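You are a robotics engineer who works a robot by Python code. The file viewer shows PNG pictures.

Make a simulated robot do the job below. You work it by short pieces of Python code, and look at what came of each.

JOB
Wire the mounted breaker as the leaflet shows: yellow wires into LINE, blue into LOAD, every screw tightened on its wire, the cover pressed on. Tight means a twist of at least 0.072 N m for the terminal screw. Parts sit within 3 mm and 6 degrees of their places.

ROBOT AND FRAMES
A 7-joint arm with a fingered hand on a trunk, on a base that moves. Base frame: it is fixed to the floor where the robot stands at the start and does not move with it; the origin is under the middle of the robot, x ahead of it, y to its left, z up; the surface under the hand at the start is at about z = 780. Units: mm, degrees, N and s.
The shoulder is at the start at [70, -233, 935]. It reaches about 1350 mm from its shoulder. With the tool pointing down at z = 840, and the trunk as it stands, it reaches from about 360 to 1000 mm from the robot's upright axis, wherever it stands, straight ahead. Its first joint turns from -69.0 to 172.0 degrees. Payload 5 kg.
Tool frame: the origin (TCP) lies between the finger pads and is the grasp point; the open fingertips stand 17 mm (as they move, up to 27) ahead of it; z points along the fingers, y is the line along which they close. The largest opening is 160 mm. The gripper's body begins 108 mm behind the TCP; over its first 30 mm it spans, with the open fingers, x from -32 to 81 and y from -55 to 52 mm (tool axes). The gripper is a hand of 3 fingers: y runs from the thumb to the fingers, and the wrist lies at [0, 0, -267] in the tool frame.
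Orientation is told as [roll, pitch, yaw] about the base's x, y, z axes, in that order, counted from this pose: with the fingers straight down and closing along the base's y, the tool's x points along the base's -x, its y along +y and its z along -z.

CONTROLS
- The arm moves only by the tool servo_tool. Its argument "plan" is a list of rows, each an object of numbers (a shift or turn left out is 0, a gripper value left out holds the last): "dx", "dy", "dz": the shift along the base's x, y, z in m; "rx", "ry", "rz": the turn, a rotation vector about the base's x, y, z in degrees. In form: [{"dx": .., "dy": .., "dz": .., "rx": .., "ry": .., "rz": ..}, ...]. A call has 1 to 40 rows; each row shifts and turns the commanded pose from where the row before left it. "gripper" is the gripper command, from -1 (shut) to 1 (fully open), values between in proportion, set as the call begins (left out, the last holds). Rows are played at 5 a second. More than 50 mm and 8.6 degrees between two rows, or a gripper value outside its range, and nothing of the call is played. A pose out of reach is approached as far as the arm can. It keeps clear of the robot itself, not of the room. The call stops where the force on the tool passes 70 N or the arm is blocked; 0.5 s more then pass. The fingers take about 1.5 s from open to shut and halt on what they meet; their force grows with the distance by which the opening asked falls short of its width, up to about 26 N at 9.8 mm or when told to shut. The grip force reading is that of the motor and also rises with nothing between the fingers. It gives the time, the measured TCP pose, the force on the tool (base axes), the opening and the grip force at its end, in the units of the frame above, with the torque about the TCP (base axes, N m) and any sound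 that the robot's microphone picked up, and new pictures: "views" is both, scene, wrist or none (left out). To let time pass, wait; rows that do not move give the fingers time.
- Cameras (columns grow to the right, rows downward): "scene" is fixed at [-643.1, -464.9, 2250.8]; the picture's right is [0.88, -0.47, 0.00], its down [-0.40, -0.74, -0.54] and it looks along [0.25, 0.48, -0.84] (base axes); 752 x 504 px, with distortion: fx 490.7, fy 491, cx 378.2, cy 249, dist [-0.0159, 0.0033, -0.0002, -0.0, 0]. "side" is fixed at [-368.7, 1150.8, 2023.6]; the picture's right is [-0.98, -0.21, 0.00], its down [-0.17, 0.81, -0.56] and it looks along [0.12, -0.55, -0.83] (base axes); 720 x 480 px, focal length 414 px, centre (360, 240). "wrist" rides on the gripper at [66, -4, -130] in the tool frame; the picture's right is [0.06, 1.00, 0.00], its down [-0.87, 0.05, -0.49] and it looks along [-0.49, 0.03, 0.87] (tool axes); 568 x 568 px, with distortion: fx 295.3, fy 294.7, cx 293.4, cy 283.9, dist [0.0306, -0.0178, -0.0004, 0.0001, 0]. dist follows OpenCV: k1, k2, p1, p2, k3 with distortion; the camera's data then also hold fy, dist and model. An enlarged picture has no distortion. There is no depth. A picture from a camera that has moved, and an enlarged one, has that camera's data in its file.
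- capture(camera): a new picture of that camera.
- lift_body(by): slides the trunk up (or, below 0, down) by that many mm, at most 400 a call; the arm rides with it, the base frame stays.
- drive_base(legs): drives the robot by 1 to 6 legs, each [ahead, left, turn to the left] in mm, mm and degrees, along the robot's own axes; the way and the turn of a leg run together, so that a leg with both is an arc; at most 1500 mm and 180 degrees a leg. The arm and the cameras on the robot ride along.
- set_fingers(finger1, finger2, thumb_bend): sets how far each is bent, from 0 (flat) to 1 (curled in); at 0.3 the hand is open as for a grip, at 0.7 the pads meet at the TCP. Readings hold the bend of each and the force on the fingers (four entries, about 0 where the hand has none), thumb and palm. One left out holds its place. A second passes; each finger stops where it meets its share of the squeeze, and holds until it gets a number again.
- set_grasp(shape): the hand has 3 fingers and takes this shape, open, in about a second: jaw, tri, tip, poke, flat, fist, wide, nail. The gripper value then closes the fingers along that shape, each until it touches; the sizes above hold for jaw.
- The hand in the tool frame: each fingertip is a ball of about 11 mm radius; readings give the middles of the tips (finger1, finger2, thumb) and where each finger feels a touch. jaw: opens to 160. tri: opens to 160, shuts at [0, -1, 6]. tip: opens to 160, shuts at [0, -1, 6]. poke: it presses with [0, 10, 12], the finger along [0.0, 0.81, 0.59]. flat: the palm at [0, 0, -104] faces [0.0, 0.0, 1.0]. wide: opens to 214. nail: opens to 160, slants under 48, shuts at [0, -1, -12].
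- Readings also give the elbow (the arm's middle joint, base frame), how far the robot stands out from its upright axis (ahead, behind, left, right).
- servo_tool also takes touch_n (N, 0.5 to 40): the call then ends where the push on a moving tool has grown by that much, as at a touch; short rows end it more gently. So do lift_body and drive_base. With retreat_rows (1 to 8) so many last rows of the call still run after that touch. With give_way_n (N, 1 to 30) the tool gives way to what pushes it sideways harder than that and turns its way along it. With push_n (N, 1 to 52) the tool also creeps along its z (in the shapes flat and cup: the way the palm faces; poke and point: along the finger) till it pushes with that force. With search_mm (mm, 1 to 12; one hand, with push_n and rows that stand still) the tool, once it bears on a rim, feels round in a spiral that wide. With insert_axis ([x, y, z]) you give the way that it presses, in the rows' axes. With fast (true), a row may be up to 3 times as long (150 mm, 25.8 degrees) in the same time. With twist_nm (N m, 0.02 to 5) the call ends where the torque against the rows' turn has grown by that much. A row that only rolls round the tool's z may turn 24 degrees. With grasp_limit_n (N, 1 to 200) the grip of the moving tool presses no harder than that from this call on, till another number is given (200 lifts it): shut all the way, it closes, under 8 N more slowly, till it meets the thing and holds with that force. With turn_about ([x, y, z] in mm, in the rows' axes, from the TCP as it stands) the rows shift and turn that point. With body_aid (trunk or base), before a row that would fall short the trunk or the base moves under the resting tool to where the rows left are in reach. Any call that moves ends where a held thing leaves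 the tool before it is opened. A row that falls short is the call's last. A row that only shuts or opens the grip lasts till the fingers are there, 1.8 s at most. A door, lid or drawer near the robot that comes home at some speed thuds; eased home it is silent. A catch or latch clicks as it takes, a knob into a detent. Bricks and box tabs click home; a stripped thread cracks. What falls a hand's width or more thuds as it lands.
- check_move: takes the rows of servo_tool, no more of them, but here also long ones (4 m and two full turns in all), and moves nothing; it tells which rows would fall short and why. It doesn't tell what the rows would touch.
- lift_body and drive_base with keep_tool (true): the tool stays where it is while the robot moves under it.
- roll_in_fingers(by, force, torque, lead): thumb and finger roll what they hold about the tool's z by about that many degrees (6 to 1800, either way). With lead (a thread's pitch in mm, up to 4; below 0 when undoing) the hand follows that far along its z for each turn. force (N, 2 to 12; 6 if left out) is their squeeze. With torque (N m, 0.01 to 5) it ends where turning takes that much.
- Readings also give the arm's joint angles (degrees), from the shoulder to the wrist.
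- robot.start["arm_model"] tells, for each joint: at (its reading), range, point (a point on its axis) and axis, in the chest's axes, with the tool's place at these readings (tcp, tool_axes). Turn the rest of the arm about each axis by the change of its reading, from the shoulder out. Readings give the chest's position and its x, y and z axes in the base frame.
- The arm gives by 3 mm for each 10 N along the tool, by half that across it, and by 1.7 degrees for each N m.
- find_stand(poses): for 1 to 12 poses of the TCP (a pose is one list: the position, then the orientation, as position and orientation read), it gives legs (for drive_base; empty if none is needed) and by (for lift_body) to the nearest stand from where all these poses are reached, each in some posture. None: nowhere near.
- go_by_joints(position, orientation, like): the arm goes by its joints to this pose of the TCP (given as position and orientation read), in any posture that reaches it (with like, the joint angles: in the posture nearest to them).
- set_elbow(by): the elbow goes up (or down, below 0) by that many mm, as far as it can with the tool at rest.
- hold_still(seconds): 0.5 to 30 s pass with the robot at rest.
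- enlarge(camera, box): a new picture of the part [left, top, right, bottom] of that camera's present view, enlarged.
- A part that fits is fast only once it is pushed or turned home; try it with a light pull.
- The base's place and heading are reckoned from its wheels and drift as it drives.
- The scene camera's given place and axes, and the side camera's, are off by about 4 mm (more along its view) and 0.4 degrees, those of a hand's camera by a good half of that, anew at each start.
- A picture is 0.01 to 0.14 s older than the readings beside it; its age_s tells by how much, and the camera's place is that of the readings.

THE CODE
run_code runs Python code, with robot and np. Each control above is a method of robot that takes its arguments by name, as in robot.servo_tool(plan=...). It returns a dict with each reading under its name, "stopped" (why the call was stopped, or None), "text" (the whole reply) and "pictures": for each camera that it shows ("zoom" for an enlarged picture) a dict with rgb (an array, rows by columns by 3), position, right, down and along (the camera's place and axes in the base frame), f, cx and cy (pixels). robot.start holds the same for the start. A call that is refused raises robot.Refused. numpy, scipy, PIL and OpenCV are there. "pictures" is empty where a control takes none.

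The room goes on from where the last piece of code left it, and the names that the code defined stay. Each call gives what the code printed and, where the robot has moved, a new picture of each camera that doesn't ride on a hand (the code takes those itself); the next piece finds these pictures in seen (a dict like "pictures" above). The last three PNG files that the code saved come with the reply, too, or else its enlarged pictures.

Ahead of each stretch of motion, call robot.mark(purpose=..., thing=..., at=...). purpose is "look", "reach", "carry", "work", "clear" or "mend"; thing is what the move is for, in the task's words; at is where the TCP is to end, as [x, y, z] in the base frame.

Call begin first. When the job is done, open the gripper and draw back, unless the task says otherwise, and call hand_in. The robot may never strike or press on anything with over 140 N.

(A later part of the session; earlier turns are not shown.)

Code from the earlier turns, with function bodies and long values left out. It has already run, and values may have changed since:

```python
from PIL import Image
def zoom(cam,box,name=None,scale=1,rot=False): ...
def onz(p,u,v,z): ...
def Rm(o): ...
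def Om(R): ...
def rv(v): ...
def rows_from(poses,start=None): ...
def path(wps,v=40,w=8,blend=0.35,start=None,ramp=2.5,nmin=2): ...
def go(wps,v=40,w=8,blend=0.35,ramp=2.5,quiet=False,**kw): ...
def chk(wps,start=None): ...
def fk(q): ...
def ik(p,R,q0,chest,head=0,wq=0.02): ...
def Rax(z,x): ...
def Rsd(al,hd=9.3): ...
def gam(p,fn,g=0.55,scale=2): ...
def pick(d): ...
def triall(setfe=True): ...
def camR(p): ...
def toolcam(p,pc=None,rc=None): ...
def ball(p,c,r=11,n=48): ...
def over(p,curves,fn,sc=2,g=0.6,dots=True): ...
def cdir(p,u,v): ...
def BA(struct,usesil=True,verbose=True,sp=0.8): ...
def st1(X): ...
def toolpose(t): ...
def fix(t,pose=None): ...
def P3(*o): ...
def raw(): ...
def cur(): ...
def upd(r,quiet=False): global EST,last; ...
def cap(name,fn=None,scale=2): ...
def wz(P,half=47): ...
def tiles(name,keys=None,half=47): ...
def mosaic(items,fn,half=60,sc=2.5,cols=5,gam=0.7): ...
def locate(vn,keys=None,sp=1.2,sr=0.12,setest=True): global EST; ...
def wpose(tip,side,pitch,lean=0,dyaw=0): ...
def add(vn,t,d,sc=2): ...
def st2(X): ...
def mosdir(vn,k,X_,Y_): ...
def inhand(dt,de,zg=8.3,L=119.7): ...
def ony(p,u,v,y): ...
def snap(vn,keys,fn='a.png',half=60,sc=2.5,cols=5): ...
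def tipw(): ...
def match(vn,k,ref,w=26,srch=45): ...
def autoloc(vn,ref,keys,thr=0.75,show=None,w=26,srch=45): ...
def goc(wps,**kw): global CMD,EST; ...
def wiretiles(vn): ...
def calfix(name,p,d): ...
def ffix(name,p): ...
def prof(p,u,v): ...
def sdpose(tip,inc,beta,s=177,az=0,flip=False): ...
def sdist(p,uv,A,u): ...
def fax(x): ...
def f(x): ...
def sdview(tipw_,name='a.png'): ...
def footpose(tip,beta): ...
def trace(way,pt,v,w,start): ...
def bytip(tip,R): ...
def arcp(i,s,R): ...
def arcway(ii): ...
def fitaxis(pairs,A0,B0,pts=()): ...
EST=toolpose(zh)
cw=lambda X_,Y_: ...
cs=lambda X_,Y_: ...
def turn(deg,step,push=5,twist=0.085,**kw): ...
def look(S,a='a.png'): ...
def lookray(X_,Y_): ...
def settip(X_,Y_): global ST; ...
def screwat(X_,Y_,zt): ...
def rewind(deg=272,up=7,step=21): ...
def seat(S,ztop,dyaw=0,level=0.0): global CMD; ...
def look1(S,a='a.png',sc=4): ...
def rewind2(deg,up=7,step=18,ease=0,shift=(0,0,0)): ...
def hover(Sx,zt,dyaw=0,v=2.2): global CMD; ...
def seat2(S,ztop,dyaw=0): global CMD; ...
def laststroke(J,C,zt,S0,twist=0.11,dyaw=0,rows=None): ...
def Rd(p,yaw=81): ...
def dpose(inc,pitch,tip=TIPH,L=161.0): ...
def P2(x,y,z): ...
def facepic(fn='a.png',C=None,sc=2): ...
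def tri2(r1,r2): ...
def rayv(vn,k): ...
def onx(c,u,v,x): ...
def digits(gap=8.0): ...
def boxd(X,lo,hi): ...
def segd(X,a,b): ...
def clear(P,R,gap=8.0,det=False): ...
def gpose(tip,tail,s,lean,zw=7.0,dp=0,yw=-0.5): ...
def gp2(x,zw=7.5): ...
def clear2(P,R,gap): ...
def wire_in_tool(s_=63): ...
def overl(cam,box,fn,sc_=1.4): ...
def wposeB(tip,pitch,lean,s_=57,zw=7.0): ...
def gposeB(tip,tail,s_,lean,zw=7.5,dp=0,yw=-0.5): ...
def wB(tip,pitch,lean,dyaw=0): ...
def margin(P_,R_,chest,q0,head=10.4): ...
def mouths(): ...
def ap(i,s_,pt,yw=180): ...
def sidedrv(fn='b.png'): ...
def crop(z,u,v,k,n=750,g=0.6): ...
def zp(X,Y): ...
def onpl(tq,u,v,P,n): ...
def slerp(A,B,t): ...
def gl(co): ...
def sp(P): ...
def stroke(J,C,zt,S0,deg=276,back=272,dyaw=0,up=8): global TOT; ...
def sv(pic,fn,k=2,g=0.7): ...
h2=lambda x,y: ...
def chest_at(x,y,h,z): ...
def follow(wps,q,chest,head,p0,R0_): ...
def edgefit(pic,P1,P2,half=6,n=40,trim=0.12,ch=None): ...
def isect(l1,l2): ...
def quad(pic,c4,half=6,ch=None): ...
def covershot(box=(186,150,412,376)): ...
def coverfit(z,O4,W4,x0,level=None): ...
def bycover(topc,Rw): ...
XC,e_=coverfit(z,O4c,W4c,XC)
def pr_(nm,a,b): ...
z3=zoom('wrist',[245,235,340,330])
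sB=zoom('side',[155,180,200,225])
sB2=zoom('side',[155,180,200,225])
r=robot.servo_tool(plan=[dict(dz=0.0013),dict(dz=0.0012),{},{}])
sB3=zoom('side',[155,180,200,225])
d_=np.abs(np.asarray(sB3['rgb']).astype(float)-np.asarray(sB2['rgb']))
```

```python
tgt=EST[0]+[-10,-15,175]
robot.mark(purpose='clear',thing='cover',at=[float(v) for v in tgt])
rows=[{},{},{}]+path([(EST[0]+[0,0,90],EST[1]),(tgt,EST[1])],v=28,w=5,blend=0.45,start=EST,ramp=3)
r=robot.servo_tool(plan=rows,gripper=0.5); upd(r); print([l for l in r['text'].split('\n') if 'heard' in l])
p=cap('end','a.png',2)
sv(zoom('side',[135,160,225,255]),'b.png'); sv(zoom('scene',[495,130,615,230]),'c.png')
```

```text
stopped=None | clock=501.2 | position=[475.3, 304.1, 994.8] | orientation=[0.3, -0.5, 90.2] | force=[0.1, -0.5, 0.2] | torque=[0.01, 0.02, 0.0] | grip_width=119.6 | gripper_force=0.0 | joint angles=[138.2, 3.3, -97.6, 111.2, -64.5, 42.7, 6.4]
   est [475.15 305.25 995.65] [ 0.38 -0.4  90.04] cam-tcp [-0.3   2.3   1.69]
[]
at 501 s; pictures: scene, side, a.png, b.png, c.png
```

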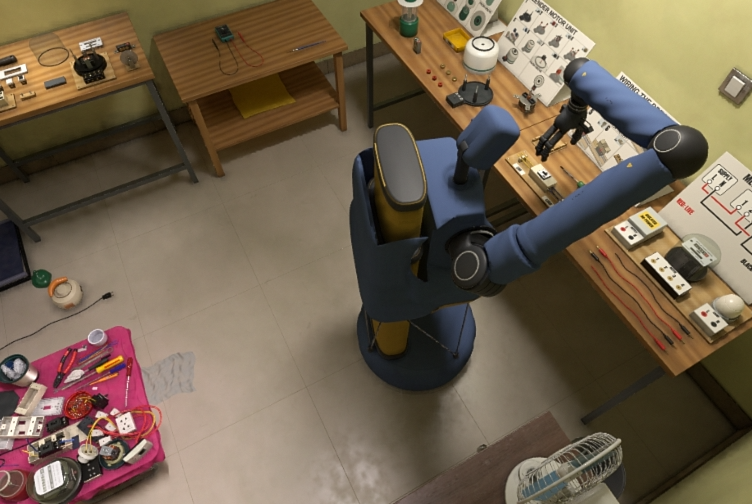

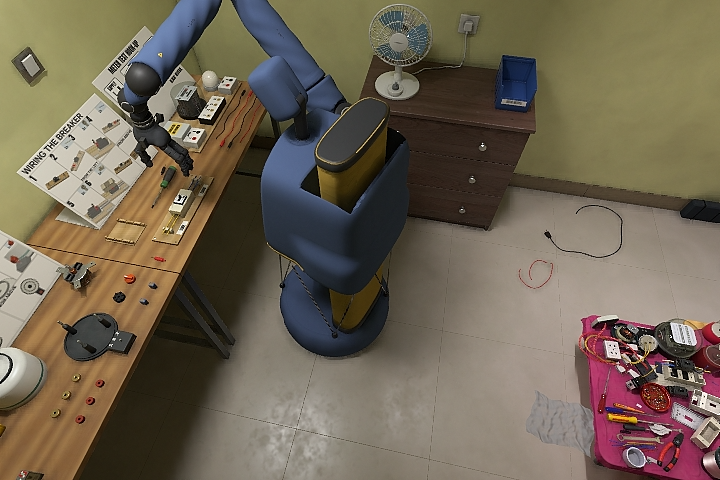

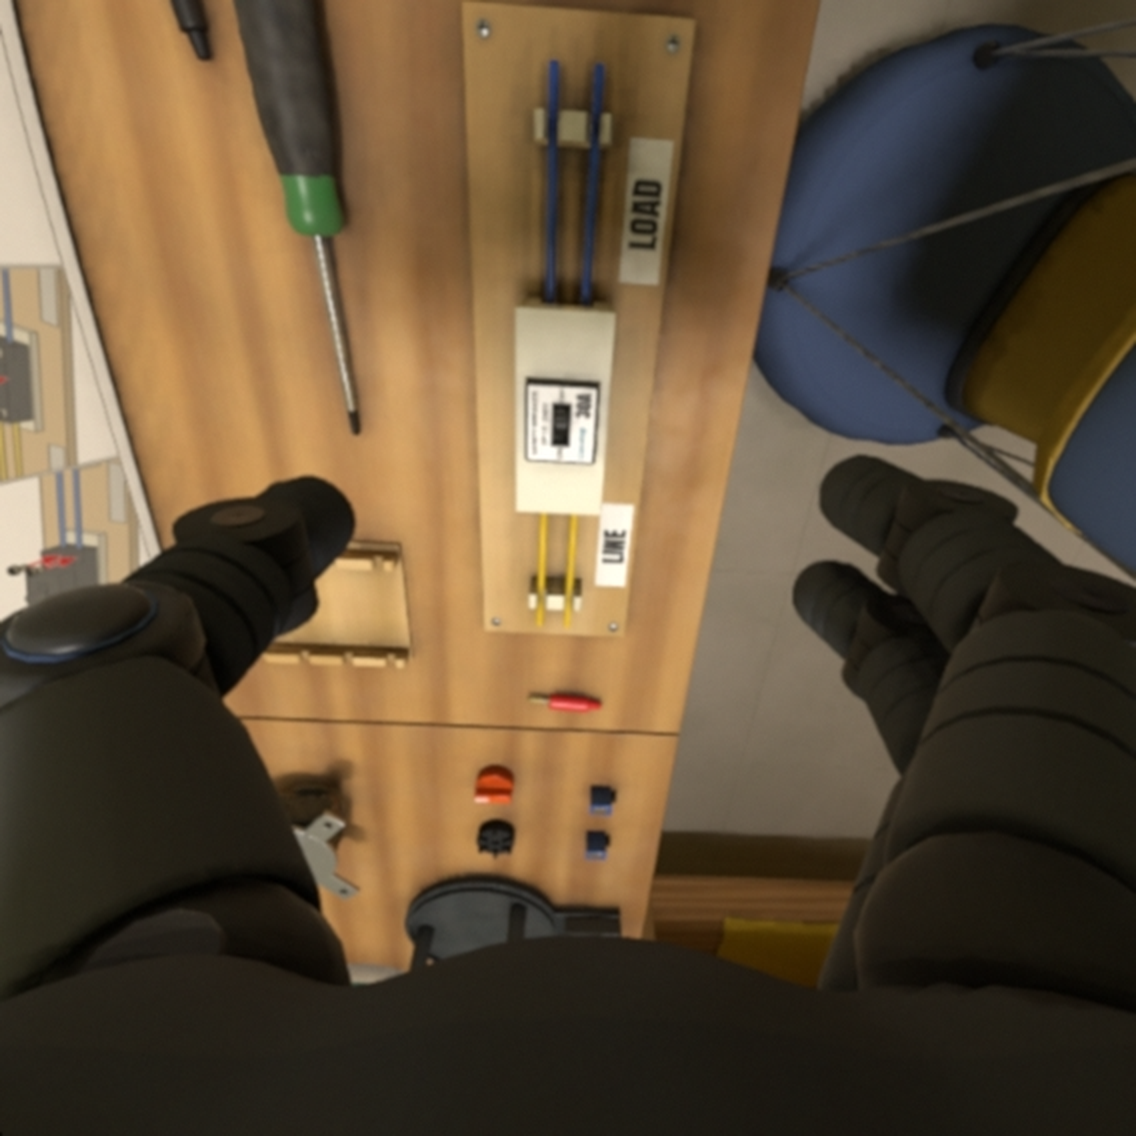

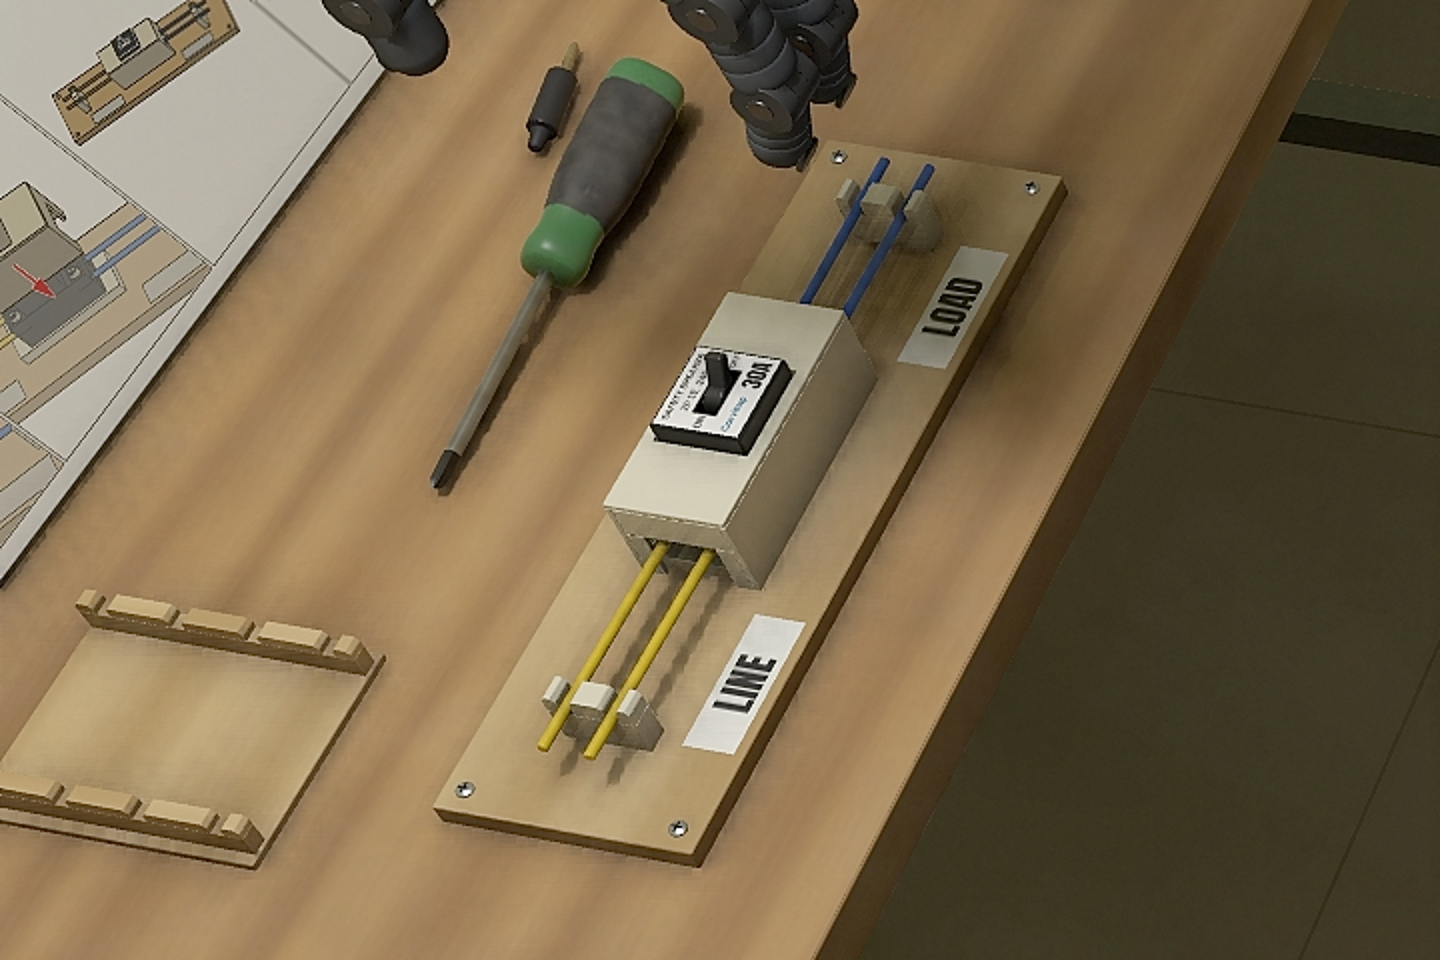

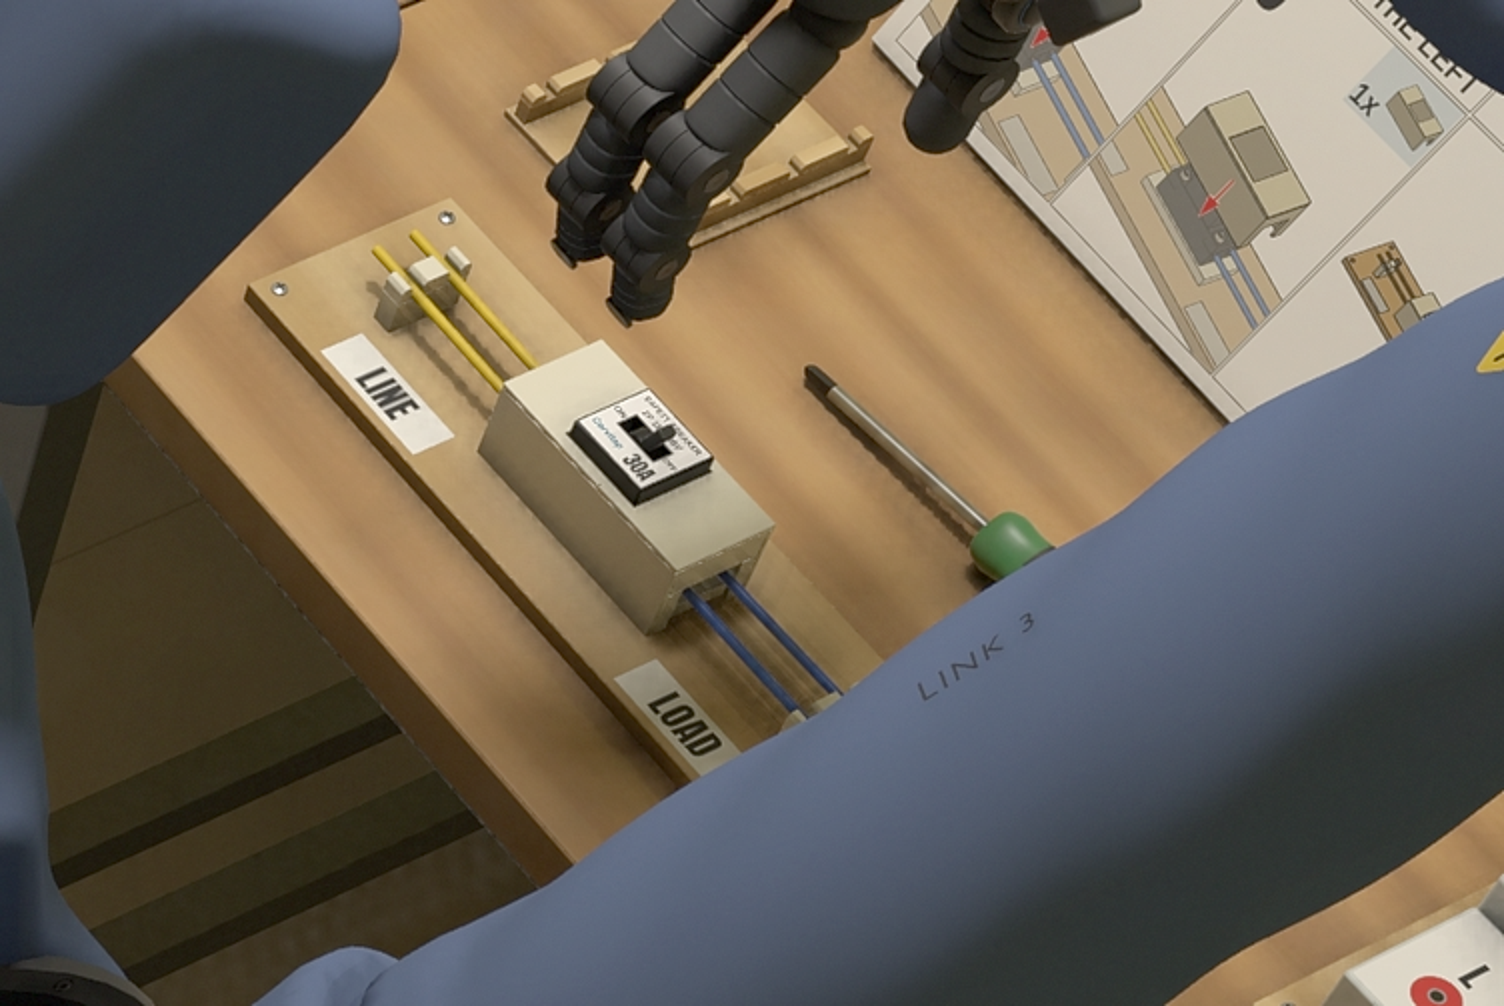

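```python
q=fix(p,EST)
F=[onz(q,*h2(*a_),792.2) for a_ in((484,29),(673,44),(496,622),(613,627))]; print('board screws',np.round(F,1))
zt1=zoom('wrist',[240,5,335,100]); zt1['tcp']=raw(); zt2=zoom('wrist',[230,255,325,350]); zt2['tcp']=raw()
print('blue tails',onz(q,*h2(554,61),808.6),onz(q,*h2(600,65),808.6),'yellow tails',onz(q,*h2(540,625),808.6),onz(q,*h2(568,627),808.6))
print('cover top',[onz(q,*h2(*a_),830.7) for a_ in((515,307),(614,313),(601,513),(517,510))])
st=robot.start['pictures']; print(st.keys())
ims=[]
for cam,box in (('side',(0,40,290,330)),('scene',(440,60,752,380))):
    if cam in st:
        a_=Image.fromarray(np.asarray(st[cam]['rgb']).astype(np.uint8)).crop(box); b_=Image.fromarray(np.asarray(seen[cam]['rgb']).astype(np.uint8)).crop(box)
        o=Image.new('RGB',(a_.width*2,a_.height));o.paste(a_,(0,0));o.paste(b_,(a_.width,0)); ims.append(o.resize((int(o.width*2.6),int(o.height*2.6)),Image.LANCZOS))
for o,fn in zip(ims,('a.png','b.png')): o.save(fn)
```

```text
board screws [[527.  165.7 792.2]
 [445.6 165.4 792.2]
 [526.8 476.3 792.2]
 [445.2 475.7 792.2]]
blue tails [495.95 177.29 808.6 ] [476.77 177.35 808.6 ] yellow tails [495.4  465.24 808.6 ] [476.76 465.76 808.6 ]
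cover top [array([509.91, 269.4 , 830.7 ]), array([463.93, 269.06, 830.7 ]), array([462.34, 371.22, 830.7 ]), array([508.78, 372.25, 830.7 ])]
dict_keys(['scene', 'wrist', 'side'])
at 501 s; pictures: a.png, b.png
```

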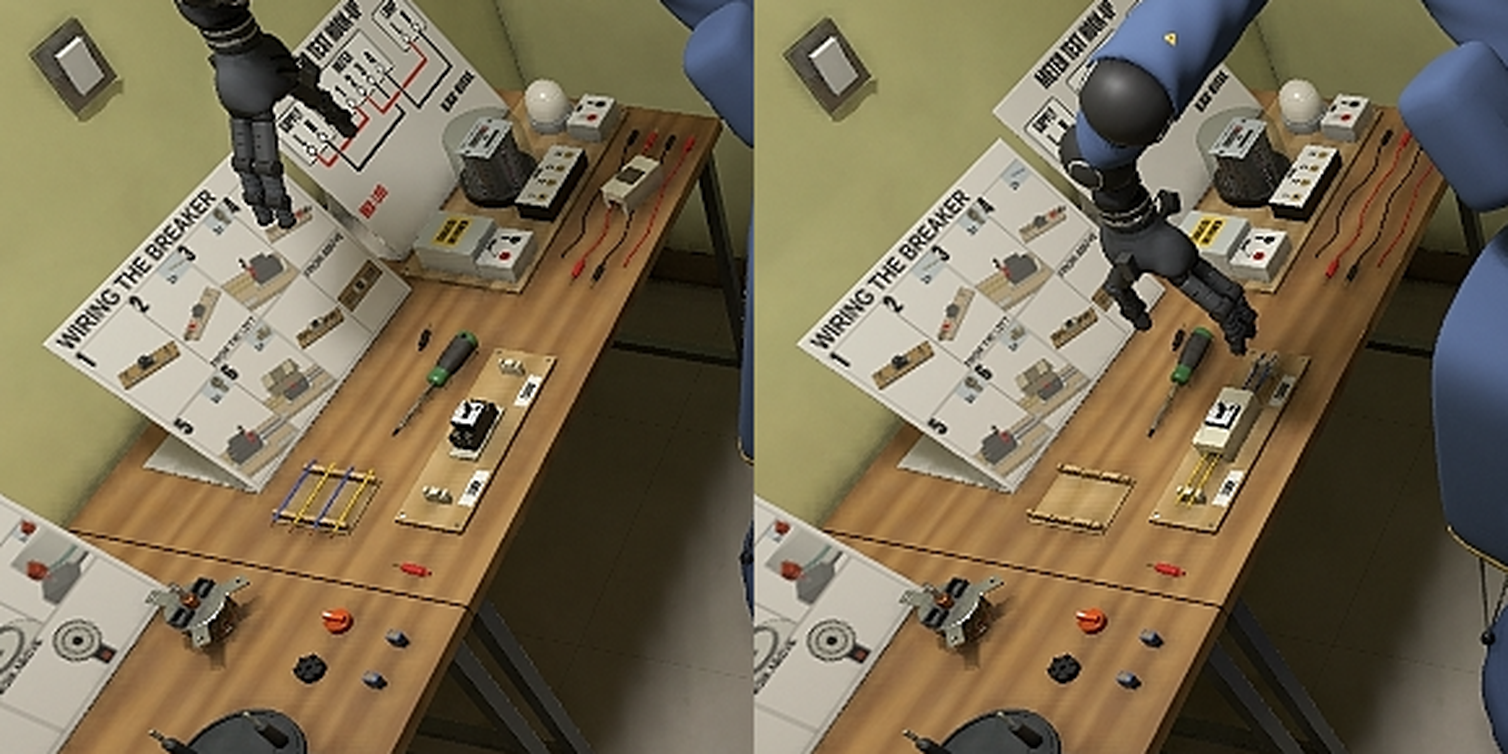

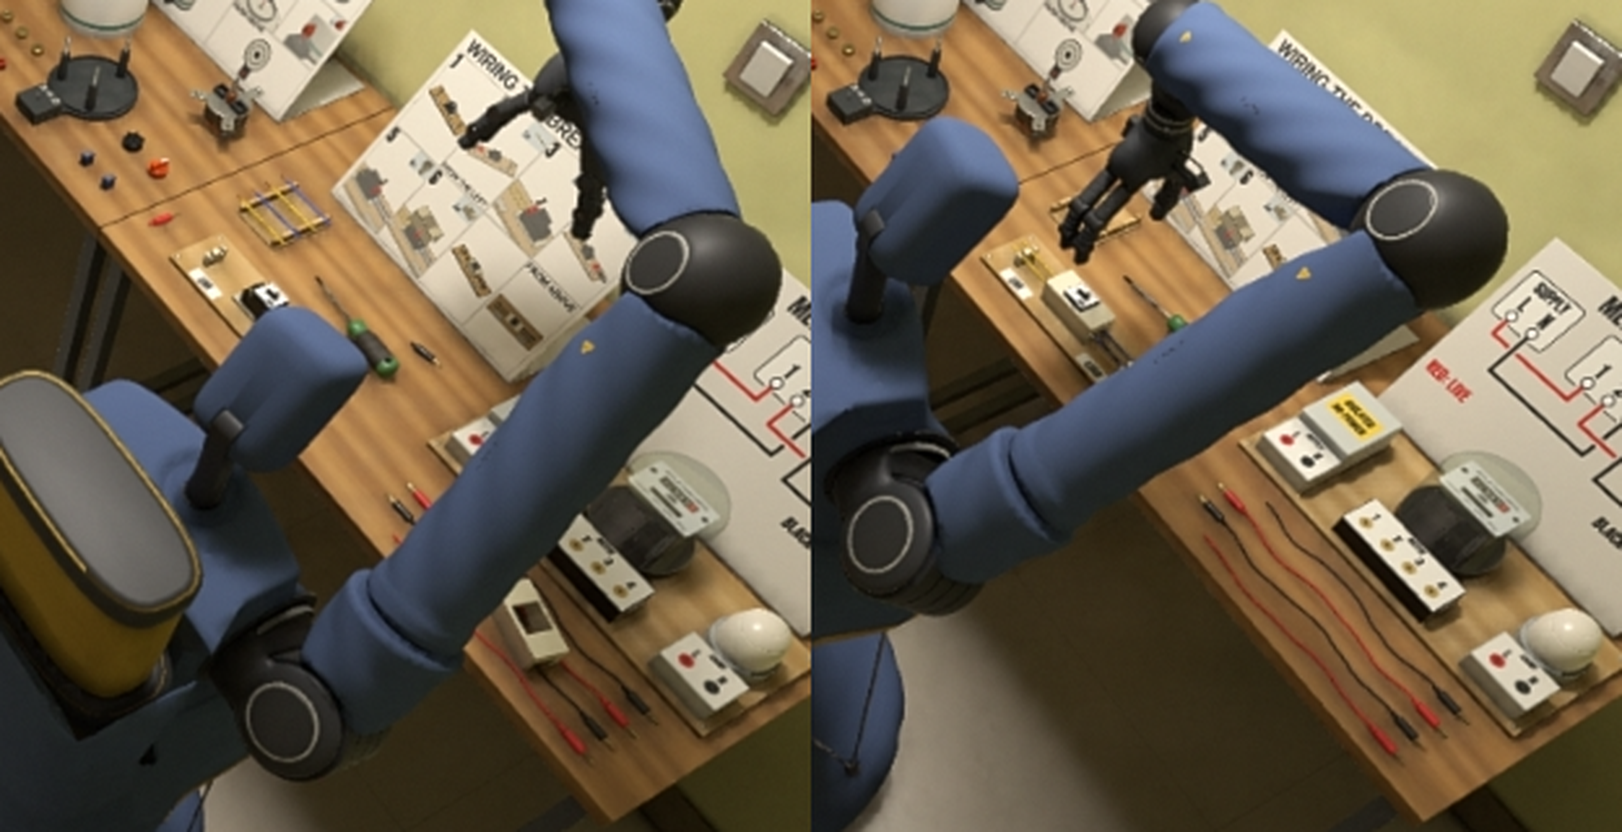

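Request:
hand_in()

```text
Handed in.
```

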